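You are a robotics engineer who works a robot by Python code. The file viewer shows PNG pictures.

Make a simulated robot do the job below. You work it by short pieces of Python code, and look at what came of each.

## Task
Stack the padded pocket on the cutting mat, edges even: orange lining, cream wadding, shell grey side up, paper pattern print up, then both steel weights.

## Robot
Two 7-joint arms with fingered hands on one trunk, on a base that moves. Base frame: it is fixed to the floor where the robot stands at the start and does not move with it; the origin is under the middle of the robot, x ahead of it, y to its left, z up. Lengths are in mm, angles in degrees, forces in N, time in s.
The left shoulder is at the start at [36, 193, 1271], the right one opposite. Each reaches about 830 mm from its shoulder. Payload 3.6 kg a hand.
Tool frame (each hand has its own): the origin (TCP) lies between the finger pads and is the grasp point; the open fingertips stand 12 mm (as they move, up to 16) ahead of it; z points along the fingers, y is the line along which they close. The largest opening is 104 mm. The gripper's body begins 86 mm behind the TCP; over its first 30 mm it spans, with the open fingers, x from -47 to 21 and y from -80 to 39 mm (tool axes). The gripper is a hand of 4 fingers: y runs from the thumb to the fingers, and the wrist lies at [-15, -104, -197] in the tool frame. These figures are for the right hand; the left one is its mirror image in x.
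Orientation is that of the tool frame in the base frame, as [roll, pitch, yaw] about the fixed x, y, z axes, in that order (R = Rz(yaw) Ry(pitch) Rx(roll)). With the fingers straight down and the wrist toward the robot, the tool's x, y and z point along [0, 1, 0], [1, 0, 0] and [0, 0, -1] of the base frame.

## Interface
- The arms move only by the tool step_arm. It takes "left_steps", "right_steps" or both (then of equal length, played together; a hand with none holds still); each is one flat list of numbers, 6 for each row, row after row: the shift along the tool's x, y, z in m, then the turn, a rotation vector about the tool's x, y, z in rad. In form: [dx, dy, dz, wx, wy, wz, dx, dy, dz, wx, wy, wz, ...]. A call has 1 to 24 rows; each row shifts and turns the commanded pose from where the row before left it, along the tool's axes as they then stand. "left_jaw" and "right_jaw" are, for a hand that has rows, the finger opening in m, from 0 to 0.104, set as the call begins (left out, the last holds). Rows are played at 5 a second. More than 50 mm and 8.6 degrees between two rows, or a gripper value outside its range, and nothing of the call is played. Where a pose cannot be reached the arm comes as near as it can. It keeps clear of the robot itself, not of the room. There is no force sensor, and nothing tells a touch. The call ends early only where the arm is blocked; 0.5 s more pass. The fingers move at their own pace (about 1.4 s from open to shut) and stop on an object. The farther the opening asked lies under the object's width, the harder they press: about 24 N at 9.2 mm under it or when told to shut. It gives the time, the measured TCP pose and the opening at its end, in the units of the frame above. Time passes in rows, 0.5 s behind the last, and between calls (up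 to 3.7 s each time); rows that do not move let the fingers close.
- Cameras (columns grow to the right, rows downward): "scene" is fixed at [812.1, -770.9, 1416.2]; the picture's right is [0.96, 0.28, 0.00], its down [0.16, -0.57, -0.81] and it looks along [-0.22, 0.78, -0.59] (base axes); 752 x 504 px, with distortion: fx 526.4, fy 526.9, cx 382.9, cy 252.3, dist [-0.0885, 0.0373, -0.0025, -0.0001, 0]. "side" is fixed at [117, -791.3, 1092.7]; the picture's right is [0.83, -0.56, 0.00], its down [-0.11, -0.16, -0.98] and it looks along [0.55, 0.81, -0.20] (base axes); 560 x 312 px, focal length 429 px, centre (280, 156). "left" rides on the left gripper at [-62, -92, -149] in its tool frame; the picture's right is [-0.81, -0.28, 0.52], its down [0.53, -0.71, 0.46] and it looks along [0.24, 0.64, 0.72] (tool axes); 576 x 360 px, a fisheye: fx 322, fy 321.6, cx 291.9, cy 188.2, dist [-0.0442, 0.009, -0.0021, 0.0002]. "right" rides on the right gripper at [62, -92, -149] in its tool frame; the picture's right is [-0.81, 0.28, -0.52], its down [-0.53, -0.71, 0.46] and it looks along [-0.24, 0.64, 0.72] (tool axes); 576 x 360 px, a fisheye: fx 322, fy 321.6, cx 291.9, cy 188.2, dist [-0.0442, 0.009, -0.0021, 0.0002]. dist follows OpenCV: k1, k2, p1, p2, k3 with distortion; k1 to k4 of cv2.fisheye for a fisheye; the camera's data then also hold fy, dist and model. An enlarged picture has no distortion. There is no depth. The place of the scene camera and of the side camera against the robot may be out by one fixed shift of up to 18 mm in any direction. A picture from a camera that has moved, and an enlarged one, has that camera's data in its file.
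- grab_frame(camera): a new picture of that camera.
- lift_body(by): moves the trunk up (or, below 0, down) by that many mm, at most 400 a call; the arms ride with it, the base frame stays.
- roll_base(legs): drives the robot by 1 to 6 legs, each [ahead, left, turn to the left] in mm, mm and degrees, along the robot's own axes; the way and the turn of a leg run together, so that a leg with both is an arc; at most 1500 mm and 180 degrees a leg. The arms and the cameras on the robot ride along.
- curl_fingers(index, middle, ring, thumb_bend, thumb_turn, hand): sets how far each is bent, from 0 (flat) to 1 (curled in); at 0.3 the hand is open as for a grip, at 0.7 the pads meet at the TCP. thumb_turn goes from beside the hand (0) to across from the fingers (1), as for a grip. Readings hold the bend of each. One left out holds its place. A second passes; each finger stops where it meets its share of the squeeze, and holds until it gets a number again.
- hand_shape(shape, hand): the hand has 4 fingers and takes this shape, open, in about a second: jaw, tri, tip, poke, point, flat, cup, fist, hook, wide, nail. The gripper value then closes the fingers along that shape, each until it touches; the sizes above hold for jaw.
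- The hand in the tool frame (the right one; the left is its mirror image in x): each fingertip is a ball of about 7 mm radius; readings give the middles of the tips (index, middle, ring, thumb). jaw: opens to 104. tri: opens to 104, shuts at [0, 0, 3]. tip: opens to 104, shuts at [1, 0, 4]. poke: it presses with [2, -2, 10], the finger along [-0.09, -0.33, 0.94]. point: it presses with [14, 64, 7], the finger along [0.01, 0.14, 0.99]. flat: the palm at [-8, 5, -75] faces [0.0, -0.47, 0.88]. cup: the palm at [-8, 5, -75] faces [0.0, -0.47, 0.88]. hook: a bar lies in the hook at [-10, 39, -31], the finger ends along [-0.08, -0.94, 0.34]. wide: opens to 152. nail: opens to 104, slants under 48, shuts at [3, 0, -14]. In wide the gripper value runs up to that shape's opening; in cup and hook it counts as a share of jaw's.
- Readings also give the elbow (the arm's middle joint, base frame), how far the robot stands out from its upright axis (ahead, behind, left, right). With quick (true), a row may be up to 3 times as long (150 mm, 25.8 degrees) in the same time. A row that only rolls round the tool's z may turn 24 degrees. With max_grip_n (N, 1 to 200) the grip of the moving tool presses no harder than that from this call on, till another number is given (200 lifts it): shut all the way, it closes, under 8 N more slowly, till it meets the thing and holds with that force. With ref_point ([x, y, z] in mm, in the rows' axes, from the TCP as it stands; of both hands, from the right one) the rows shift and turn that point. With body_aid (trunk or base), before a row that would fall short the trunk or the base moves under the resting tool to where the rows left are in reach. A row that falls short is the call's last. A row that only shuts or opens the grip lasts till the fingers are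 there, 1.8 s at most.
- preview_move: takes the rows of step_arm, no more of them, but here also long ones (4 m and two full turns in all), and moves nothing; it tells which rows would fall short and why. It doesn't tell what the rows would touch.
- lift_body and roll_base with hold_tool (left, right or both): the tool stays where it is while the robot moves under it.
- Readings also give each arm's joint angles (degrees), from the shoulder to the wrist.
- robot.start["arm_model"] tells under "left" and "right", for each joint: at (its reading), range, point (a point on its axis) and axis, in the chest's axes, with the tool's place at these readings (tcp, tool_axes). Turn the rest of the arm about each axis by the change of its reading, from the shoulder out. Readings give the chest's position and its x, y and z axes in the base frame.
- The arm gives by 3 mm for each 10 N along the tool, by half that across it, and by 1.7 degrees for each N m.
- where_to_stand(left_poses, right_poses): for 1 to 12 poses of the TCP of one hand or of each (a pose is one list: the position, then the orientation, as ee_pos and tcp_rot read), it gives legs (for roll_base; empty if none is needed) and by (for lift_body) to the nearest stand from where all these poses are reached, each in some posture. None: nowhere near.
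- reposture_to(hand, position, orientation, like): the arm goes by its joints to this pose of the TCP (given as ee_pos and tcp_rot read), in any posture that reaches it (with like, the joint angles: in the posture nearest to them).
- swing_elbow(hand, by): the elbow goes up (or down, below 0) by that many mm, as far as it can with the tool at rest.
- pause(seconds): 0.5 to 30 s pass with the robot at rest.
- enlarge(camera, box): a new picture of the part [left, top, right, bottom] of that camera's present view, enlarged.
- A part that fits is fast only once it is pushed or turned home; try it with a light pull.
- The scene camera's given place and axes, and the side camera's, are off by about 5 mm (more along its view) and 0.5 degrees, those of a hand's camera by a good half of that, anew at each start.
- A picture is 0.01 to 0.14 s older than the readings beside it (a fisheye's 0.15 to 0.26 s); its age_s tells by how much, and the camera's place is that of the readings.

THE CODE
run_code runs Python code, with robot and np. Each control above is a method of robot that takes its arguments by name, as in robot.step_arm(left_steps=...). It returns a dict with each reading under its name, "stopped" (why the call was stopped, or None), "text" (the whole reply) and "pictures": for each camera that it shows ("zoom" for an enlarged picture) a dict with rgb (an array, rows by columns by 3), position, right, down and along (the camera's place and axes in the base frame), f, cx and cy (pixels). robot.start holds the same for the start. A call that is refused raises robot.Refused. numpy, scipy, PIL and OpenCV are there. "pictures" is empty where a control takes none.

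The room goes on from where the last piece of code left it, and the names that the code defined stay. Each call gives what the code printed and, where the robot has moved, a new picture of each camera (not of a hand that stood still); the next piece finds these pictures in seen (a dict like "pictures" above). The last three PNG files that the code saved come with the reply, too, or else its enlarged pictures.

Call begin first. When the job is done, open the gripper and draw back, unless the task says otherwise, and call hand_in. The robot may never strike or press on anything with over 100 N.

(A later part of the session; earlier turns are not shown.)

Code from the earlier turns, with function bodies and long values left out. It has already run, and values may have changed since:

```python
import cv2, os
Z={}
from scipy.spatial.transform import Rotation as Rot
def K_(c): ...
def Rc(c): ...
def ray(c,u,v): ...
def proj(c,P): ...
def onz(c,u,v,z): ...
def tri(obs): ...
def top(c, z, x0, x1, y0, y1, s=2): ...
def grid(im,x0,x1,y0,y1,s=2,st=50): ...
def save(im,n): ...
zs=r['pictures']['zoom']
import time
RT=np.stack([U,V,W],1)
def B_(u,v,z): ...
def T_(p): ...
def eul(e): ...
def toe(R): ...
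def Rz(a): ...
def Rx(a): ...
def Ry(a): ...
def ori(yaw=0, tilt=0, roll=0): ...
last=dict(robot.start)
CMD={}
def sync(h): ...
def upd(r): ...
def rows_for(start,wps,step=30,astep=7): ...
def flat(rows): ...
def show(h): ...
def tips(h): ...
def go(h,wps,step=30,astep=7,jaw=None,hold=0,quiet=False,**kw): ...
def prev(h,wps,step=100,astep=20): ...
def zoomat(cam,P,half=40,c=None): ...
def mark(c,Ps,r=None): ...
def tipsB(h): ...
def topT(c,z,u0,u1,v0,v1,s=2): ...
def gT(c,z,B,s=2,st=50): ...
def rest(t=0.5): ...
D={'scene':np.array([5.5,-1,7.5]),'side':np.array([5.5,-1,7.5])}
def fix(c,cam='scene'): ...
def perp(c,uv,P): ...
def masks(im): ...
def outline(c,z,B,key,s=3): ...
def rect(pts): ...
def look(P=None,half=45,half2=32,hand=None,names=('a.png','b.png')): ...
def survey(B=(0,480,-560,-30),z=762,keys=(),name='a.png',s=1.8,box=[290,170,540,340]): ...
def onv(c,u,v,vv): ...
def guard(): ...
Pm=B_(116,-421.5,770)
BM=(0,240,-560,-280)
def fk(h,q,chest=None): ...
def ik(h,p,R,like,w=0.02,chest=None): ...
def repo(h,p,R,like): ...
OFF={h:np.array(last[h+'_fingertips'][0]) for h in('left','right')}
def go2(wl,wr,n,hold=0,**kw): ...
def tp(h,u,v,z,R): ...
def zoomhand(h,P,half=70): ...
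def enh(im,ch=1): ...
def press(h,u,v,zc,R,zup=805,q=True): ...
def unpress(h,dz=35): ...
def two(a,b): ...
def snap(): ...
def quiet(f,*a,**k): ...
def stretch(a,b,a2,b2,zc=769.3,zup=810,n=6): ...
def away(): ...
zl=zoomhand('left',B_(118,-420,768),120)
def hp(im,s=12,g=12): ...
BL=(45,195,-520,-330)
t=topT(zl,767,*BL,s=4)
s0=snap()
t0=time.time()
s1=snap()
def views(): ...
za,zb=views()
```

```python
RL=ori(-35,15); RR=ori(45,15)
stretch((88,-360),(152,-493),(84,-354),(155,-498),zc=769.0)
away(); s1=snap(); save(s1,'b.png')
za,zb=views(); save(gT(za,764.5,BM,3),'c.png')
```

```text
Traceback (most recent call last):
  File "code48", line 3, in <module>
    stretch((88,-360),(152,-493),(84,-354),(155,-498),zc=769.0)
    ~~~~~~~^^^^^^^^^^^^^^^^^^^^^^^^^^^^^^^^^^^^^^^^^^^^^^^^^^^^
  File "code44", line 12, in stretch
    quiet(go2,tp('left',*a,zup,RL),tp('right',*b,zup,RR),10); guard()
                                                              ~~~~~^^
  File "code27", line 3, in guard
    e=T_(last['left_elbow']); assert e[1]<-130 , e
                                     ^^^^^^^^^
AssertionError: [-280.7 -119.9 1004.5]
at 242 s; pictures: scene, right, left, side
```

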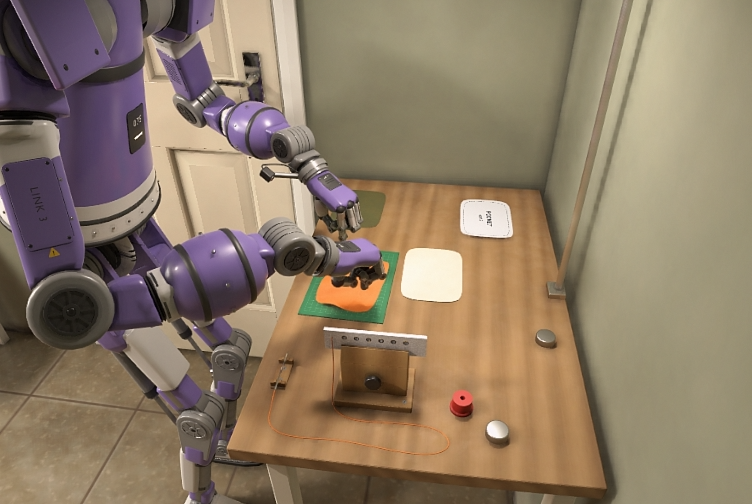

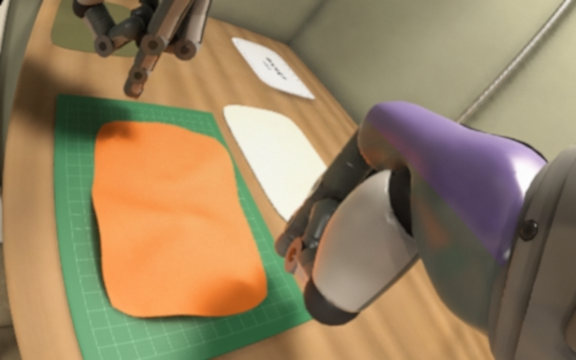

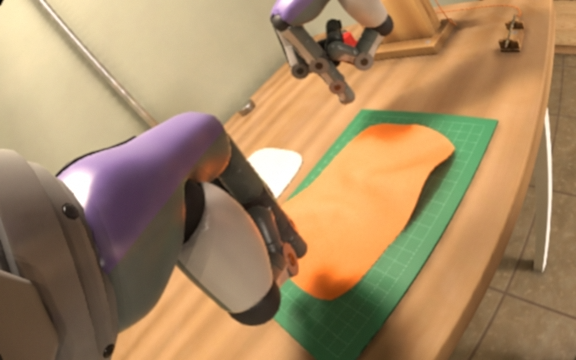

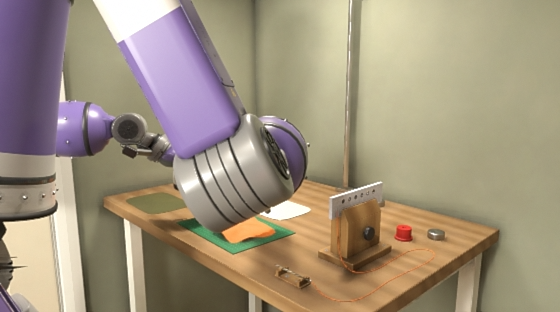

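```python
r=upd(robot.swing_elbow(hand='left',by=-25)); sync('left')
r=upd(robot.roll_base(legs=[[0,-50,0]],hold_tool='both')); sync('left'); sync('right'); show('left'); show('right')
print(T_(list(last['robot x, y, heading'][:2])+[0]))
RL=ori(-30,15)
stretch((88,-360),(152,-493),(84,-354),(155,-498),zc=769.0)
away(); s1=snap(); save(s1,'b.png')
za,zb=views(); save(gT(za,764.5,BM,3),'c.png')
```

```text
left t 245.2 T [  90.4 -355.8  811.3] err [0. 0. 0.] rerr [0. 0. 0.] open 0.0 elb [-300.9 -178.  1004.7] q [ -4.  29.  -7. 116.  45. -40. -27.]
right t 245.2 T [ 152.6 -494.   812.6] err [0. 0. 0.] rerr [0. 0. 0.] open 0.0 elb [-160.7 -804.   982.7] q [ 26.  21. -43. 102.  24. -43.  -1.]
[-268.8 -520.4    0. ]
left t 249.9 T [  87.6 -359.   772.6] err [-1.9 -1.2  2.6] rerr [-0.4  0.3 -0. ] open 0.0 elb [-314.9 -204.2  993.7] q [ -5.  24.  -8. 110.  40. -34. -27.]
right t 249.9 T [ 154.  -495.1  773.2] err [ 0.4 -0.2  1. ] rerr [-0.2 -0.1  0.2] open 0.0 elb [-163.4 -802.1  978.7] q [ 26.  20. -44.  94.  24. -35.  -4.]
tips [  87.9 -361.4  769.8] [ 152.8 -494.   770.2]
left t 251.8 T [  85.8 -353.3  773.8] err [ 0.3 -1.4  3.8] rerr [-0.5  0.3 -0. ] open 0.0 elb [-314.7 -198.8  999.4] q [ -6.  25.  -8. 110.  41. -33. -27.]
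right t 251.8 T [ 155.5 -500.   772.9] err [-1.2 -0.1  0.7] rerr [-0.2 -0.1  0.2] open 0.0 elb [-160.  -800.7  982.5] q [ 26.  21. -44.  94.  25. -34.  -4.]
tips [  87.1 -356.5  771. ] [ 154.2 -498.9  769.9]
at 257 s; pictures: scene, right, left, side, a.png, b.png, c.png
```

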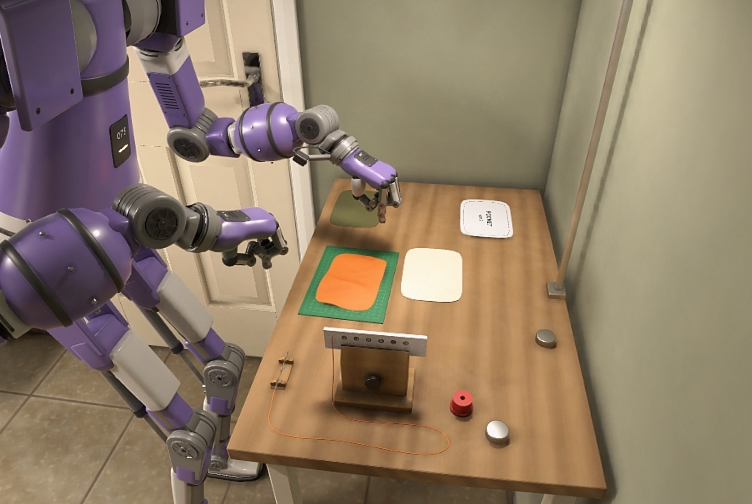

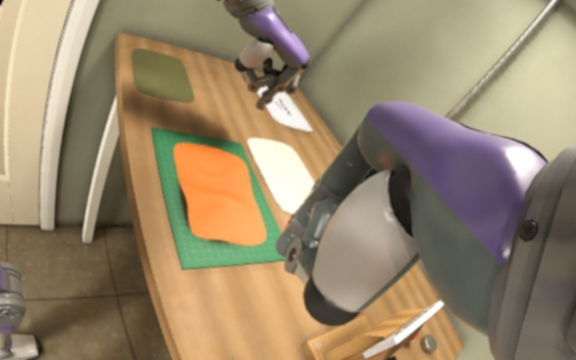

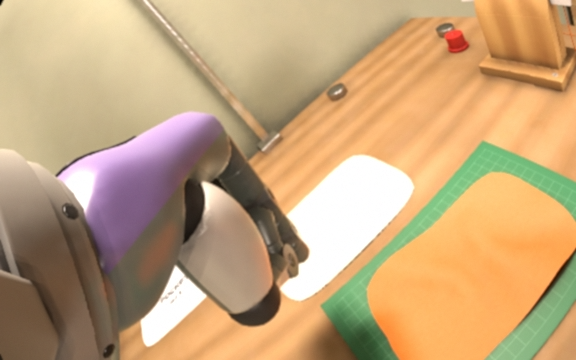

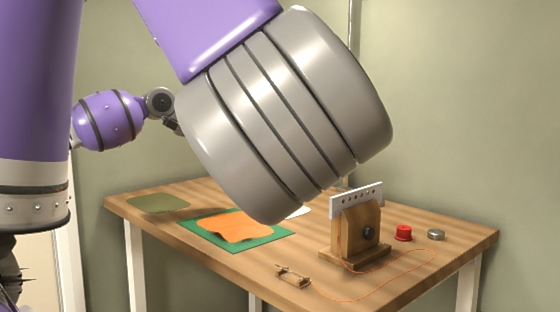

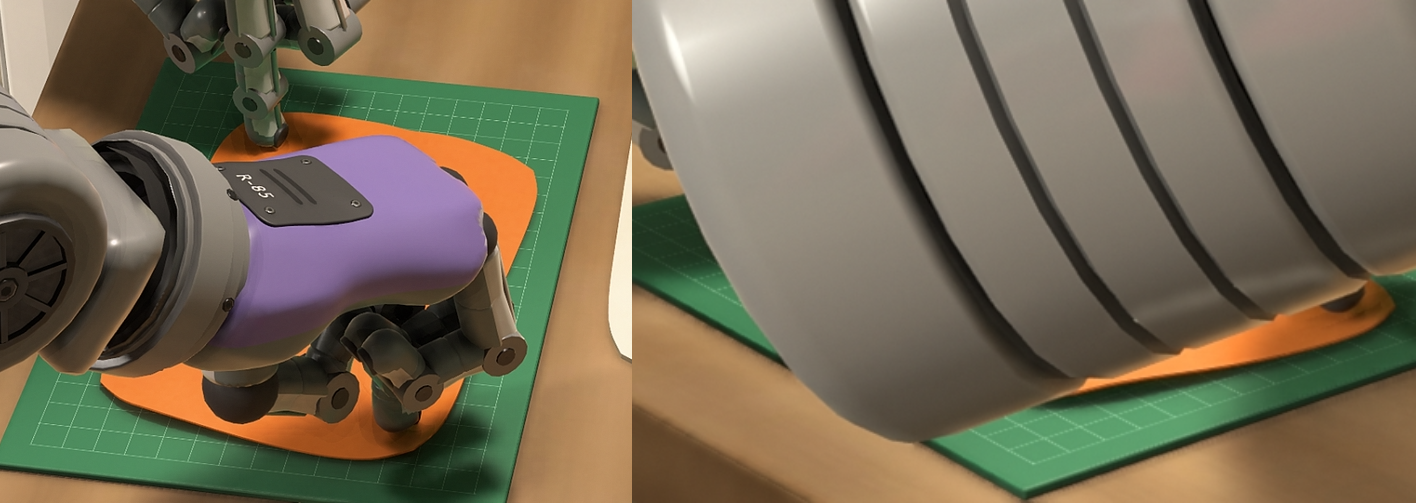

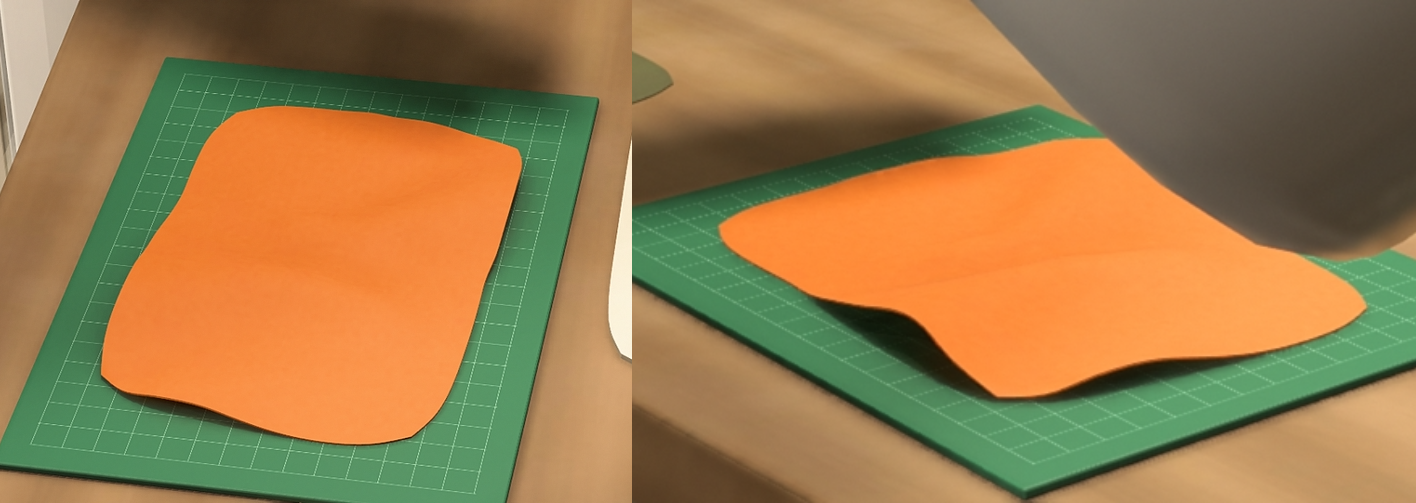

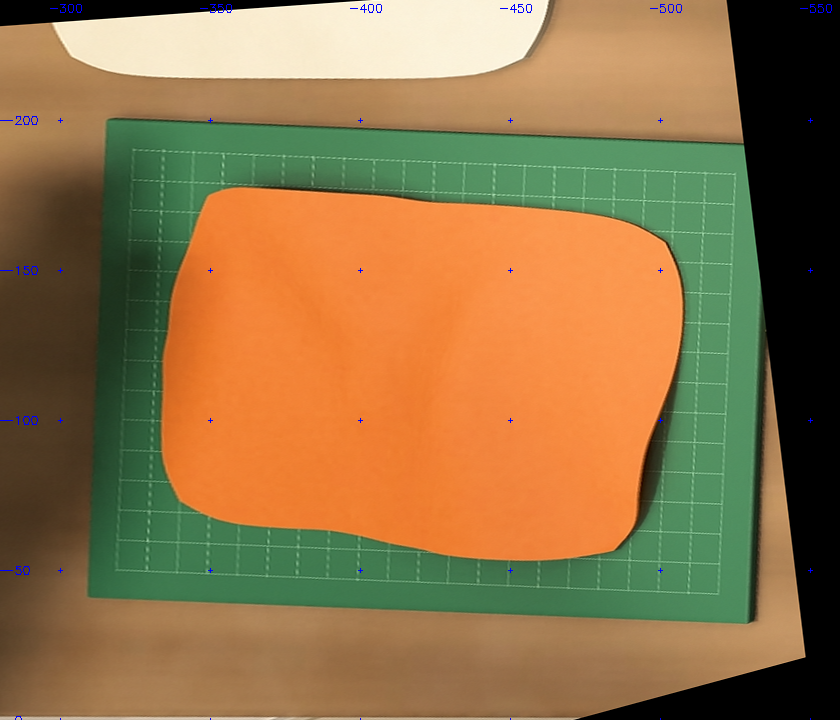

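```python
def away():
    quiet(go2,tp('left',170,-340,860,ori(-20,15)),tp('right',10,-640,990,ori(50,15)),10,hold=2); guard()
stretch((164,-366),(69,-474),(169,-361),(63,-480),zc=769.0)
away(); s1=snap(); save(s1,'b.png')
za,zb=views(); save(gT(za,764.5,BM,3),'c.png'); show('right')
```

```text
left t 261.7 T [ 164.7 -364.3  772.2] err [-0.8 -0.4  2.2] rerr [-0.2  0.4 -0.2] open 0.0 elb [-240.9 -217.7  976.3] q [  9.  21. -11.  99.  40. -38. -27.]
right t 261.7 T [  75.7 -473.2  772.6] err [5.1 2.7 0.4] rerr [-0.5  0.1 -0.1] open 0.0 elb [-222.2 -795.7  969.4] q [ 14.  19. -44. 104.  10. -36.   2.]
tips [ 162.3 -366.3  769.8] [  75.2 -471.3  768.9]
left t 263.6 T [ 170.4 -362.4  771.3] err [-0.  -3.5  1.3] rerr [-0.1  0.1 -0.2] open 0.0 elb [-234.5 -216.9  974.6] q [ 10.  22. -11.  98.  41. -38. -28.]
right t 263.6 T [  69.2 -477.6  772.1] err [ 4.6  4.3 -0.1] rerr [-0.6  0.1 -0.1] open 0.0 elb [-230.8 -799.5  969. ] q [ 13.  20. -44. 105.  10. -36.   2.]
tips [ 172.7 -365.8  768.6] [  70.7 -472.7  768.8]
right t 267.8 T [  30.4 -597.3  939. ] err [ 18.6  44.5 -54.2] rerr [-0.2 -0.5  1.6] open 0.0 elb [-236.4 -946.4 1061.5] q [  8.  51. -28. 144.  32. -51.   8.]
at 268 s; pictures: scene, right, left, side, a.png, b.png, c.png
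```

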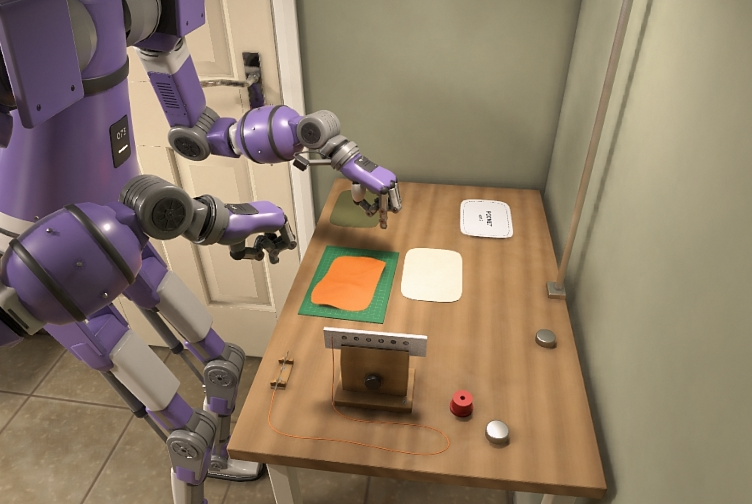

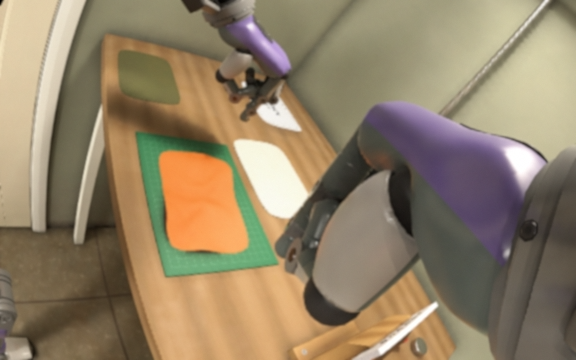

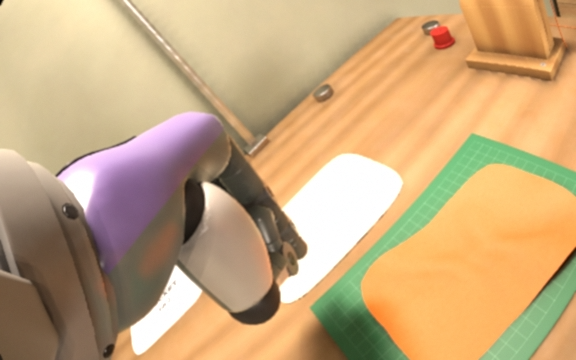

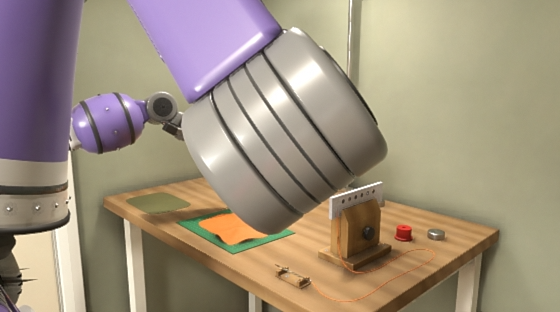

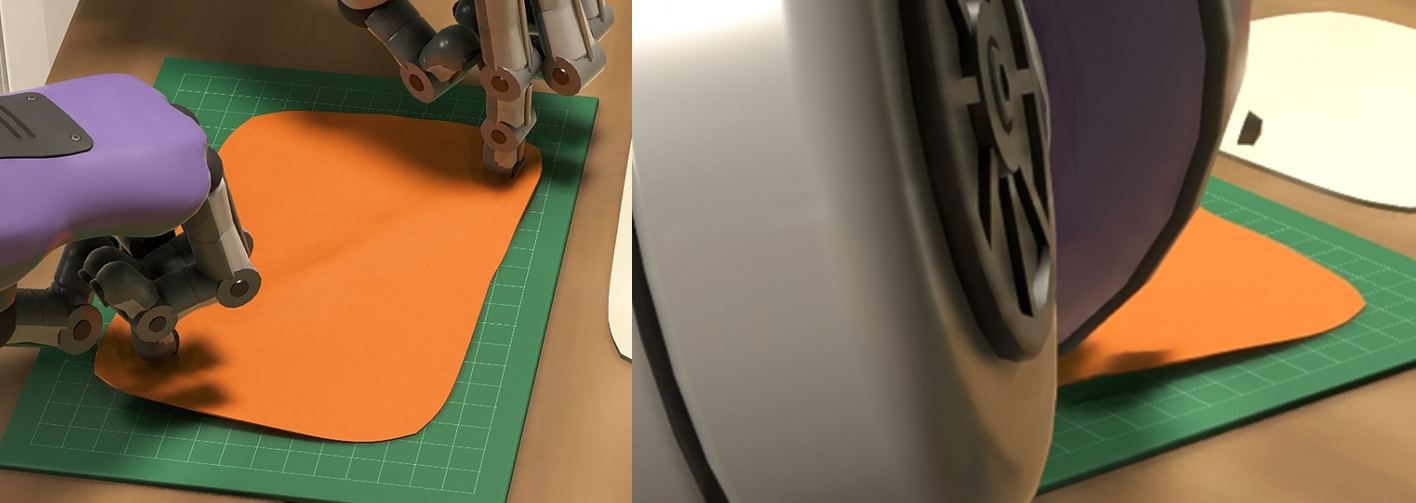

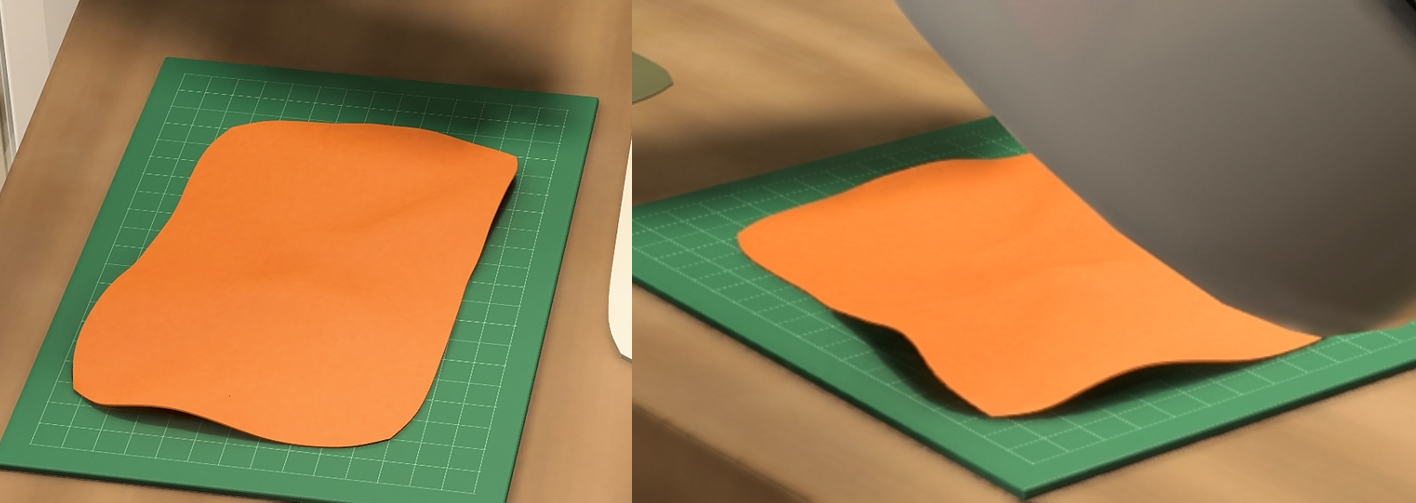

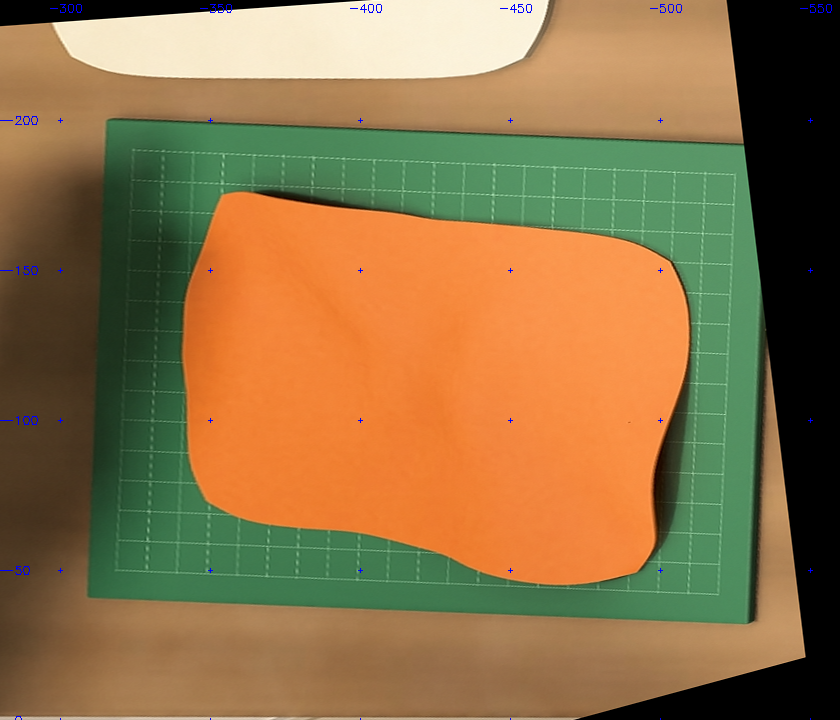

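```python
sync('right'); sync('left')
def hpf(im,s1=1.2,s2=9):
    a=im.astype(np.float32)@np.array([0.4,0.5,0.1],np.float32); return cv2.GaussianBlur(a,(0,0),s1)/cv2.GaussianBlur(a,(0,0),s2)-1
B0=(169,309,-245,-55)
ref=(hpf(topT(fix(Z['sh']),761.5,*B0,s=4),2,12)+hpf(topT(fix(zs),761.5,*B0,s=4),2,12))/2
B1=(42,182,-520,-330)
cs=[fix(zoomat('scene',Pm-D['scene'],h)) for h in (42,41,40,39)]
cur=np.mean([hpf(topT(c,766,*B1,s=4),2,12) for c in cs],0)
save(np.clip(128+np.vstack([ref,cur])*9000,0,255).astype(np.uint8),'a.png')
```

```text
at 268 s; pictures: a.png
```

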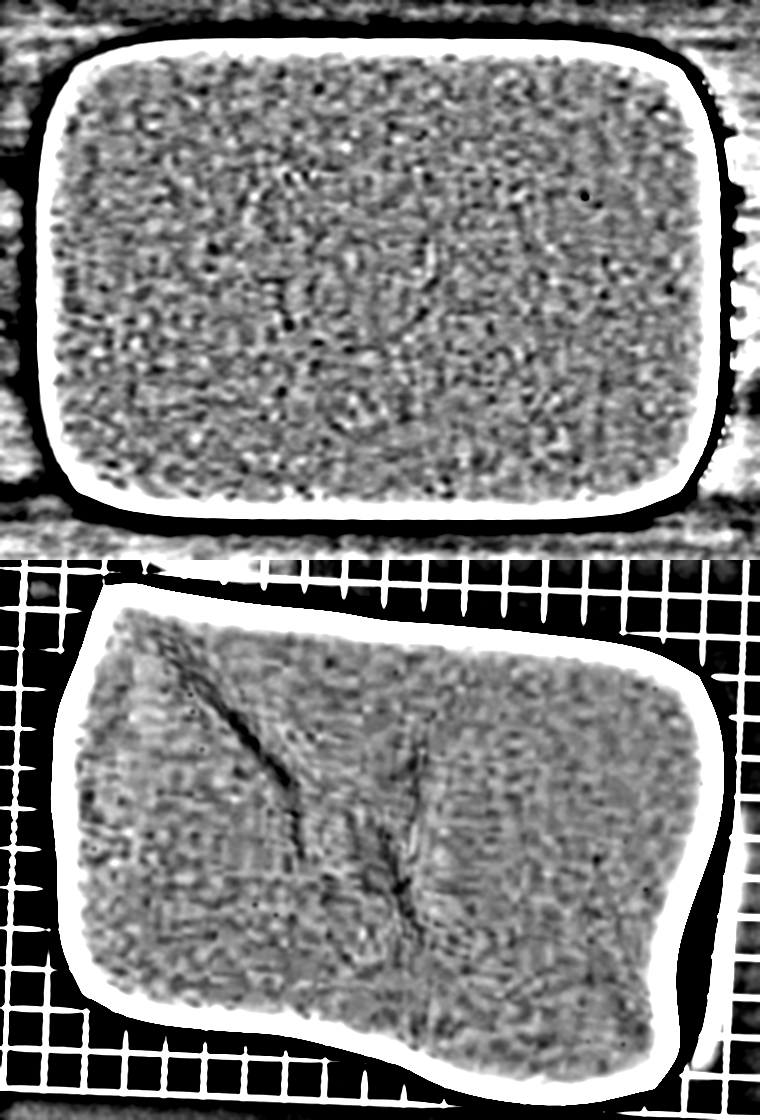

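```python
def clipn(a): return np.clip(a,-0.012,0.012).astype(np.float32)
rf=clipn(ref); cu=clipn(cur)
def match(rf,cu,hw=32,sr=44,ang=-5):
    M=cv2.getRotationMatrix2D((380,280),ang,1); out=[]
    rr=cv2.warpAffine(rf,M,(760,560))
    for y in range(100,470,40):
        for x in range(100,670,40):
            px,py=(M@np.array([x,y,1])).round().astype(int)
            t=rr[py-hw:py+hw,px-hw:px+hw]; y0,x0=max(0,py-hw-sr),max(0,px-hw-sr)
            w=cu[y0:py+hw+sr,x0:px+hw+sr]
            m=cv2.matchTemplate(w,t,cv2.TM_CCOEFF_NORMED); _,mx,_,l=cv2.minMaxLoc(m)
            out.append((x,y,x0+l[0]+hw,y0+l[1]+hw,mx))
    return np.array(out)
mt=match(rf,cu); print(np.round(mt[:,4].reshape(10,15),2)*100)
im=cv2.cvtColor(np.clip(128+cur*6000,0,255).astype(np.uint8),cv2.COLOR_GRAY2RGB); G=mt.reshape(10,15,5)
for i in range(10):
    for j in range(15):
        for a,b in((i+1,j),(i,j+1)):
            if a<10 and b<15 and G[i,j,4]>0.33 and G[a,b,4]>0.33 and np.linalg.norm(G[i,j,2:4]-G[a,b,2:4])<56:
                cv2.line(im,tuple(G[i,j,2:4].astype(int).tolist()),tuple(G[a,b,2:4].astype(int).tolist()),(255,0,0),1)
save(cv2.resize(im,None,fx=1.4,fy=1.4),'a.png')
```

```text
[[56. 28. 29. 24. 51. 63. 71. 76. 72. 60. 69. 82. 77. 85. 91.]
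 [37. 32. 20. 28. 42. 48. 54. 77. 57. 50. 60. 74. 86. 81. 86.]
 [75. 44. 28. 32. 30. 49. 58. 51. 30. 64. 72. 78. 77. 80. 81.]
 [60. 66. 39. 36. 33. 34. 50. 34. 30. 48. 67. 81. 75. 73. 68.]
 [75. 77. 83. 55. 31. 37. 56. 35. 25. 55. 63. 83. 78. 73. 66.]
 [85. 86. 87. 82. 58. 60. 36. 30. 25. 42. 59. 85. 80. 66. 47.]
 [79. 86. 89. 82. 72. 67. 51. 33. 28. 37. 53. 71. 70. 51. 46.]
 [77. 77. 86. 83. 81. 79. 55. 33. 37. 44. 58. 65. 68. 52. 40.]
 [72. 79. 79. 80. 73. 77. 71. 49. 37. 53. 59. 65. 68. 62. 59.]
 [87. 81. 76. 63. 64. 67. 62. 37. 41. 51. 65. 61. 62. 66. 85.]]
at 268 s; pictures: a.png
```

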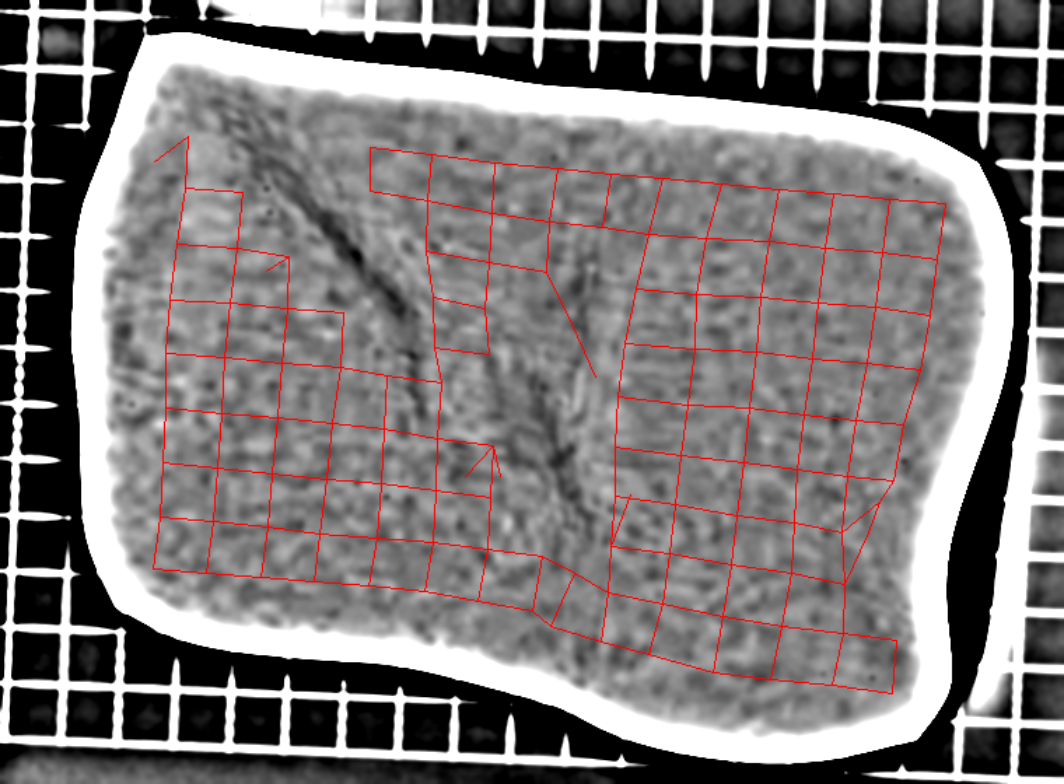

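```python
def chk(h,tol=7):
    e=np.linalg.norm(np.array(last[h+'_ee_pos'])-CMD[h][0])
    if e>tol or 'short' in last['text']:
        print('SHORT?',h,round(e,1),last['text'].split('\n')[-1]); sync(h); return False
    return True
CAMO={'left':np.array([-62,-92,-149.]),'right':np.array([62,-92,-149.])}
def campose(u,v,z,yaw=0,d=(-0.154,0.443,0.877)):
    d=np.array(d)/np.linalg.norm(d); ax=np.cross(d,[0,0,1]); Ra=Rot.from_rotvec(ax/np.linalg.norm(ax)*np.arccos(d[2])).as_matrix()
    R=ori(yaw,0)@Ra; return (B_(u,v,z)-R@CAMO['left'],R)
w=campose(112,-420,1010,-20); print(T_(w[0])); prev('left',[w])
r=go('left',[w],step=20,hold=2); chk('left'); guard(); rest(0.5)
zt=[zoomhand('left',B_(112,-425,766),hh) for hh in (135,133,131)]
save(zt[0]['rgb'],'a.png')
cur=np.mean([hpf(topT(c,766,*B1,s=4),2,12) for c in zt],0)
save(np.clip(128+cur*9000,0,255).astype(np.uint8),'b.png')
```

```text
[ 159.1 -343.9  847.2]
every row is in reach
left fingertips at the last pose, as now bent (base frame): [[561.0, 79.0, 844.0], [580.0, 78.0, 892.0], [584.0, 92.0, 903.0], [575.0, 65.0, 884.0]]
left t 269.7 T [ 158.8 -344.1  846.8] err [-0.3 -0.3 -0.4] rerr [ 0.4  0.2 -0.3] open 0.0 elb [-111.3 -263.   990.5] q [  35.   14.  -20.   99.   10. -102.   -2.]
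at 270 s; pictures: scene, left, side, a.png, b.png
```

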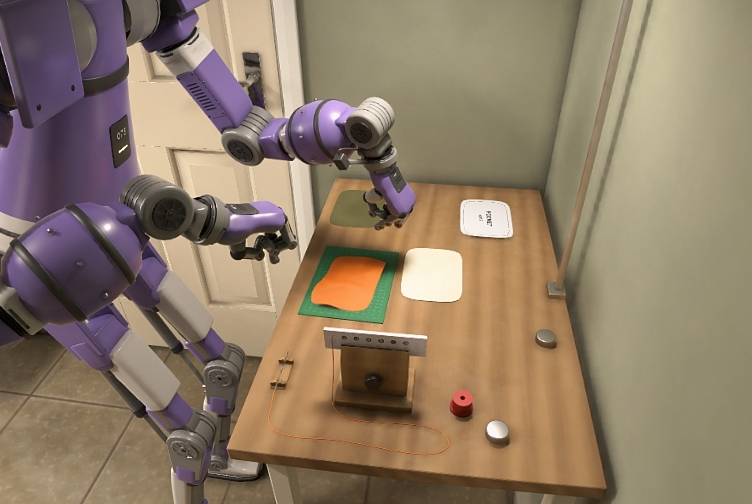

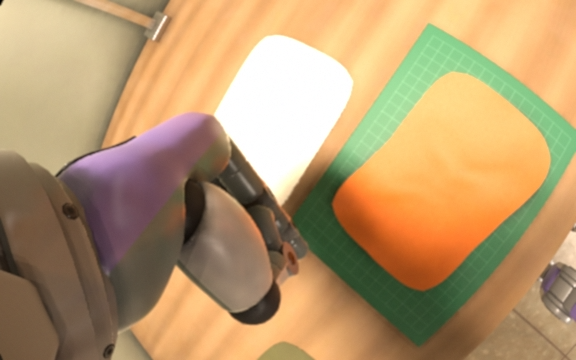

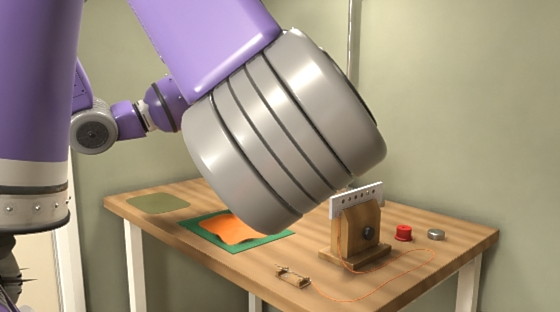

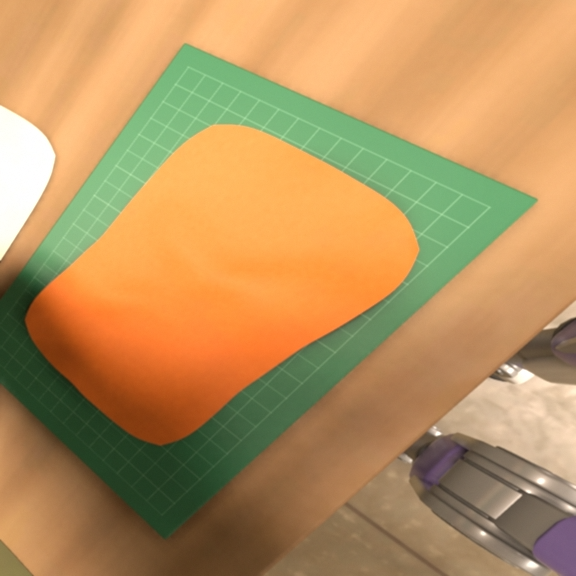

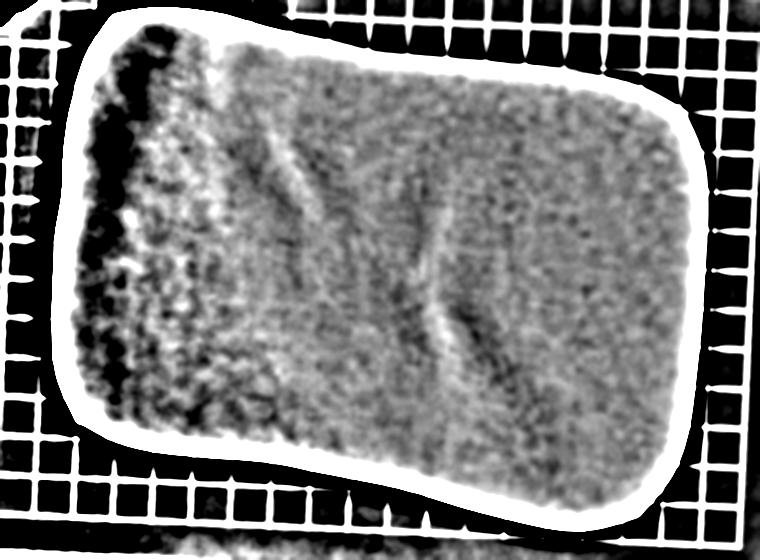

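```python
def norm(a):
    a=np.clip(a,-0.02,0.02).astype(np.float32); s=np.sqrt(cv2.GaussianBlur(a*a,(0,0),12))+1e-4; return a/s
def hp2(im,s1=2,s2=7):
    a=im.astype(np.float32)@np.array([0.2,0.7,0.1],np.float32); return cv2.GaussianBlur(a,(0,0),s1)/cv2.GaussianBlur(a,(0,0),s2)-1
refn=norm((hp2(topT(fix(Z['sh']),761.5,*B0,s=4))+hp2(topT(fix(zs),761.5,*B0,s=4)))/2)
def strainmap(cs,z,ang=-6,hw=28,name='a.png'):
    cur=norm(np.mean([hp2(topT(c,z,*B1,s=4)) for c in cs],0))
    G=match(refn,cur,hw=hw,sr=46,ang=ang).reshape(10,15,5)
    im=topT(cs[0],z,*B1,s=4).copy()
    # robust smooth fit, then re-match in a small window
    X=G[...,:2].reshape(-1,2); Y=G[...,2:4].reshape(-1,2); w=(G[...,4].ravel()>0.45)*1.
    x=(X[:,0]-380)/300;y=(X[:,1]-280)/200; A=np.stack([x**i*y**j for i in range(5) for j in range(4) if i+j<=4],1)
    for it in range(8):
        co=np.linalg.lstsq(A*w[:,None],Y*w[:,None],rcond=None)[0]; e=np.linalg.norm(A@co-Y,axis=1); w=(G[...,4].ravel()>0.35)/(1+(e/5)**2)
    F=A@co; M=cv2.getRotationMatrix2D((380,280),ang,1); rr=cv2.warpAffine(refn,M,(760,560)); out=[]
    for (x0,y0),(fx,fy) in zip(X,F.round().astype(int)):
        px,py=(M@np.array([x0,y0,1])).round().astype(int); h=22; sr=14
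        t=rr[py-h:py+h,px-h:px+h]; ya,xa=max(0,fy-h-sr),max(0,fx-h-sr)
        m=cv2.matchTemplate(cur[ya:fy+h+sr,xa:fx+h+sr],t,cv2.TM_CCOEFF_NORMED); _,mx,_,l=cv2.minMaxLoc(m); out.append((x0,y0,xa+l[0]+h,ya+l[1]+h,mx))
    G=np.array(out).reshape(10,15,5)
    for i in range(10):
        for j in range(15):
            for a,b in((i+1,j),(i,j+1)):
                if a<10 and b<15 and G[i,j,4]>0.3 and G[a,b,4]>0.3:
                    cv2.line(im,tuple(G[i,j,2:4].astype(int).tolist()),tuple(G[a,b,2:4].astype(int).tolist()),(0,0,0),1)
    save(cv2.resize(grid(im,*B1,4),None,fx=1.4,fy=1.4),name); return G
G=strainmap(zt,764)
print(np.round(np.linalg.norm(np.diff(G[...,2:4],axis=1),axis=2)/4).astype(int)); print(np.round(np.linalg.norm(np.diff(G[...,2:4],axis=0),axis=2)/4).astype(int))
```

```text
[[ 8  9  9 10 10 10 10 10 10 10 10 10 10 10]
 [11  9  9 10  9 10 10  9 10 10 10  9 10 10]
 [11  8  7 12 10  9  9 10 10 10 10  9 10 10]
 [11  9 10  9 12  7 11  8 10 10  9 10 10 10]
 [ 9 10 10 10  9 10 13  5  9  9  9 10 10 10]
 [10 10 10  9 10  9  9  9  9  8  9 10 10 10]
 [10 10 10 10 10 10  9 10  6 12  9  9 10 10]
 [10 10  9 11 10  9  9  9 10 11  8  8 10 10]
 [11  9 10 10 10 10 10 10 10 10  9  9  9  9]
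 [ 9 11 11  8 10 10 10 10 10 10  9  9  8  9]]
[[ 6 10  8  9  8  9  9 10 10  9  9 10 10 10 10]
 [14  8  8 10  9  9  8 10 10 10 10 10  9 10 10]
 [10 10  9  8  9  7  8  8  9 10 10 10 10 10 10]
 [10 10 10  9  8 11  8 10  8 10 10 10 10 10 10]
 [10 10 10 10  9  7  8  7  9  9  9 10 10 10 10]
 [10 10 10 10  9  9  8  9  8 10  9  9 10 10 10]
 [10 10 10 10 10 10  9  9  9  8  8  8  9 10 10]
 [10 10 10 10 10  9 10  9  8  9  9  9  9  9  9]
 [10 10  8 12  9 10  9  9  9  9  9 10  9 10  9]]
at 270 s; pictures: a.png
```

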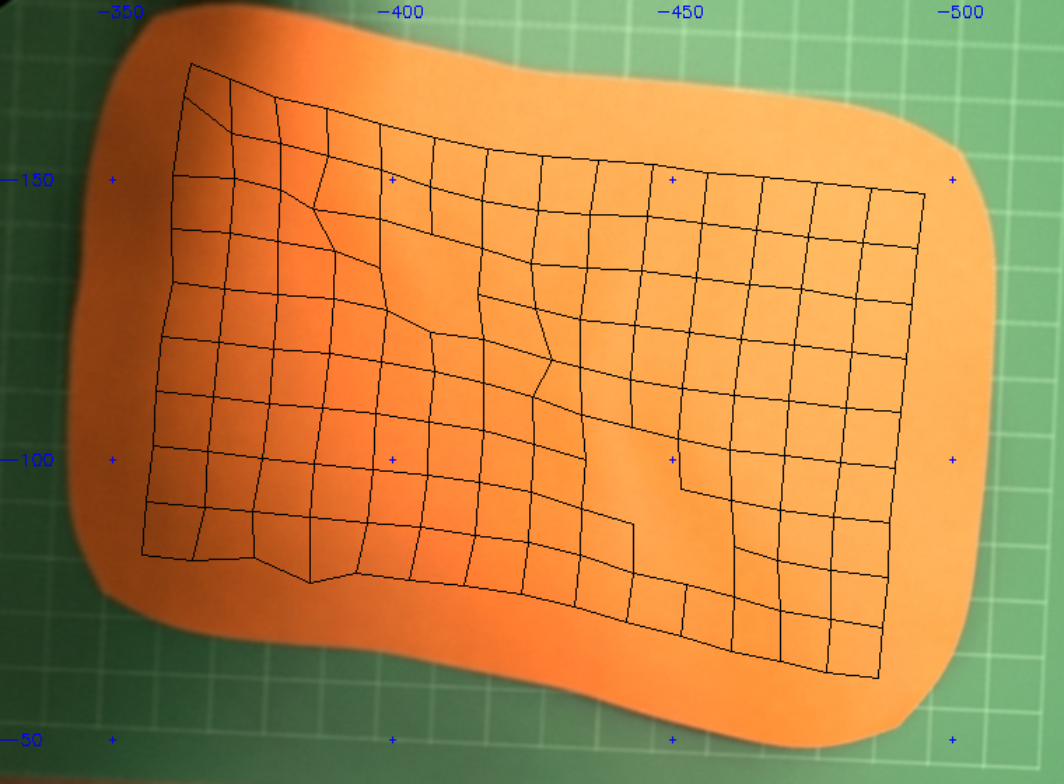

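```python
def tp0(h,u,v,z,R): return (B_(u,v,z)-R@OFF[h],R)
def rel2(dl,dr,n,hold=0):
    quiet(go2,(CMD['left'][0]+RT@np.array(dl,float),None),(CMD['right'][0]+RT@np.array(dr,float),None),n,hold=hold)
def tipn(h):
    return T_(np.array(last[h+'_ee_pos'])+eul(last[h+'_tcp_rot'])@OFF[h])
def defl(h): return np.array(last[h+'_fingertips'][0])-OFF[h]
def down2(a,b,zc=769.2,zup=810):
    quiet(go2,tp0('left',*a,zup,RL),tp0('right',*b,zup,RR),10); guard(); assert chk('left') and chk('right')
    quiet(go2,tp0('left',*a,zc+12,RL),tp0('right',*b,zc+12,RR),5)
    rel2([0,0,-5],[0,0,-5],3)
    dl=np.r_[a,zc]-tipn('left'); dr=np.r_[b,zc]-tipn('right')
    rel2(dl,dr,4,hold=1); print('down',tipn('left'),tipn('right'),defl('left'),defl('right'))
def up2():
    rel2([0,0,10],[0,0,10],5); rel2([0,0,28],[0,0,28],3)
RPARK=ori(50,15)
def topview(z=764,ang=-4,sm=True):
    quiet(go2,campose(112,-420,1010,-20),tp0('right',50,-610,900,RPARK),10,hold=2); chk('left');chk('right'); guard(); rest(0.5)
    zt=[zoomhand('left',B_(112,-425,766),hh) for hh in (135,133,131)]
    if sm: G=strainmap(zt,z,ang=ang,name='c.png')
    save(snap(),'b.png'); return zt
down2((80,-391),(146,-453))
for k in range(2):
    rel2([-1.5,1.4,0],[1.5,-1.4,0],3); print(tipn('left'),tipn('right'),defl('left'),defl('right'))
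save(snap(),'a.png')
up2(); zt=topview()
```

```text
down [  81.  -392.4  769.9] [ 146.3 -453.3  770.3] [ 0.1 -1.5 -0.4] [0.7 0.5 1.1]
[  77.7 -390.   770.6] [ 146.9 -453.8  770.8] [0.8 0.7 0.8] [0.7 0.5 1.1]
[  77.4 -388.3  770.2] [ 149.5 -454.9  770.1] [1.3 3.1 1.7] [0.3 1.6 1.8]
at 285 s; pictures: scene, right, side, a.png, c.png, b.png
```

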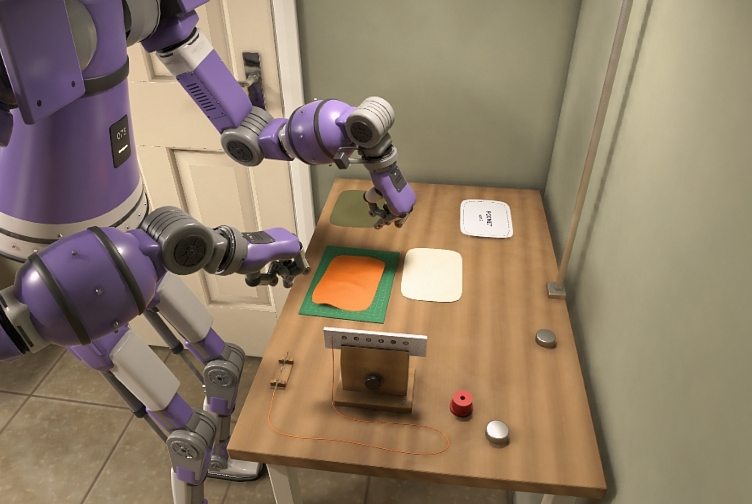

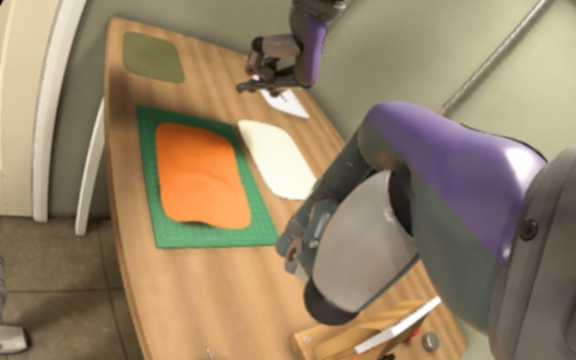

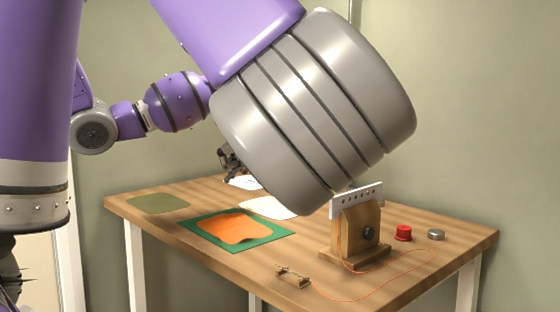

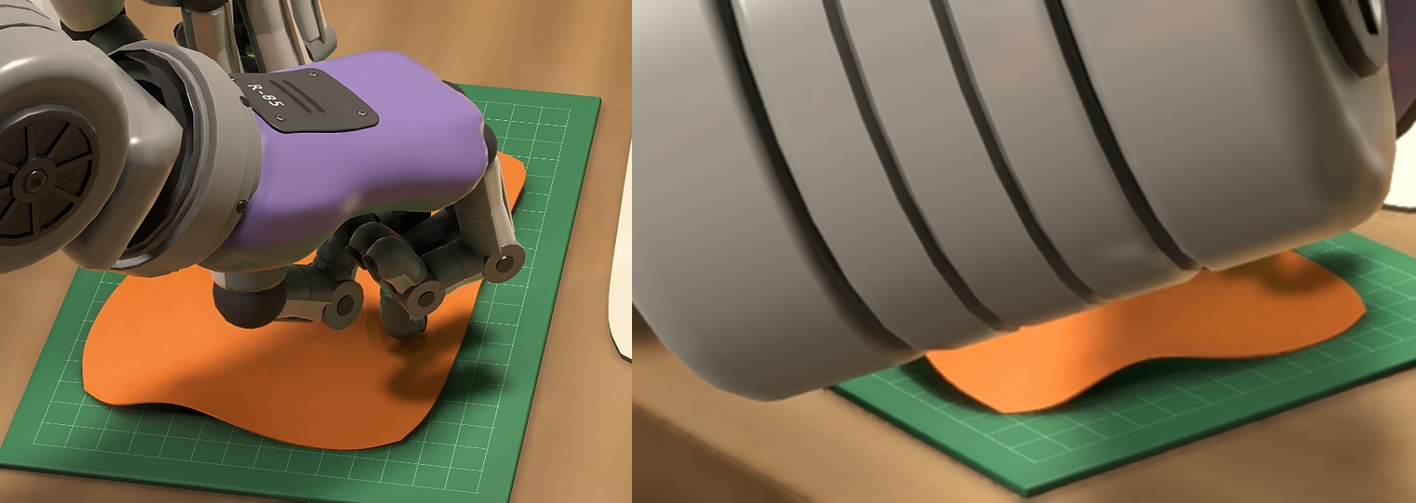

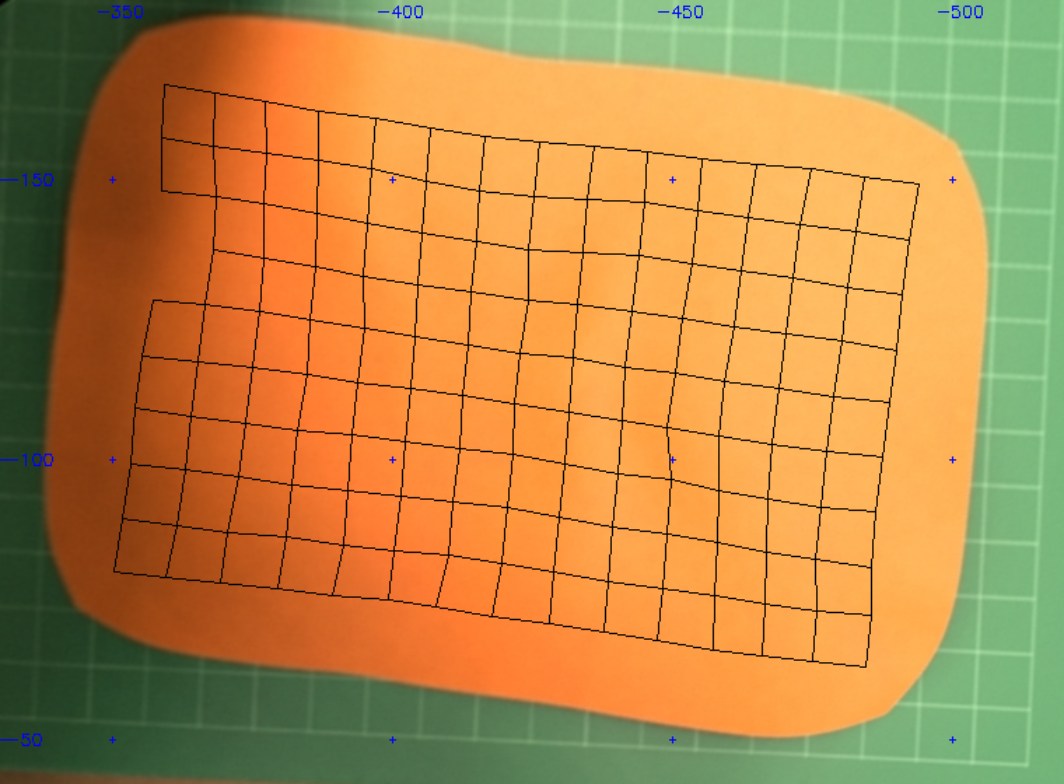

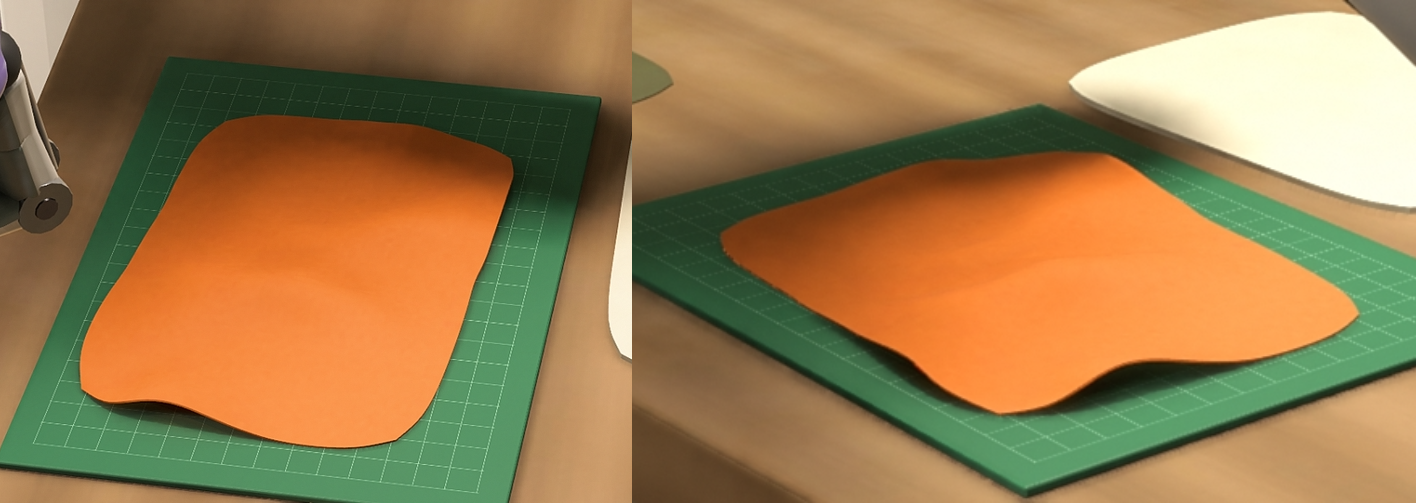

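```python
def pull(a,b,d,n=2,zc=769.3):
    a=np.array(a,float);b=np.array(b,float); e=(a-b)/np.linalg.norm(a-b)
    down2(a,b,zc=zc)
    for k in range(n):
        s=d/2/n; rel2([*(e*s),0],[*(-e*s),0],3); print('  ',round(np.linalg.norm(tips('left')[0]-tips('right')[0]),1),defl('left'),defl('right'))
    up2()
RL=ori(-40,15); RR=ori(35,15)
pull((148,-488),(66,-479),7)
RL=ori(-30,15); RR=ori(45,15)
pull((160,-362),(82,-356),5.5)
zt=topview()
```

```text
down [ 149.8 -488.1  770.3] [  66.  -478.7  770.9] [ 0.  -2.1 -0.2] [ 0.2 -1.  -0.5]
   87.0 [ 1.  -1.2 -0.1] [ 0.2 -1.  -0.5]
   90.9 [1.4 0.2 0.5] [1.2 0.7 0.5]
down [ 161.5 -361.3  771.7] [  79.7 -356.3  771.2] [0.1 1.1 0.4] [ 0.4  0.2 -0.1]
   83.9 [ 0.6 -0.3  0.2] [ 1.4 -1.5  1. ]
   82.8 [ 0.6 -0.3  0.2] [0.4 1.6 1.6]
at 309 s; pictures: scene, side, c.png, b.png
```

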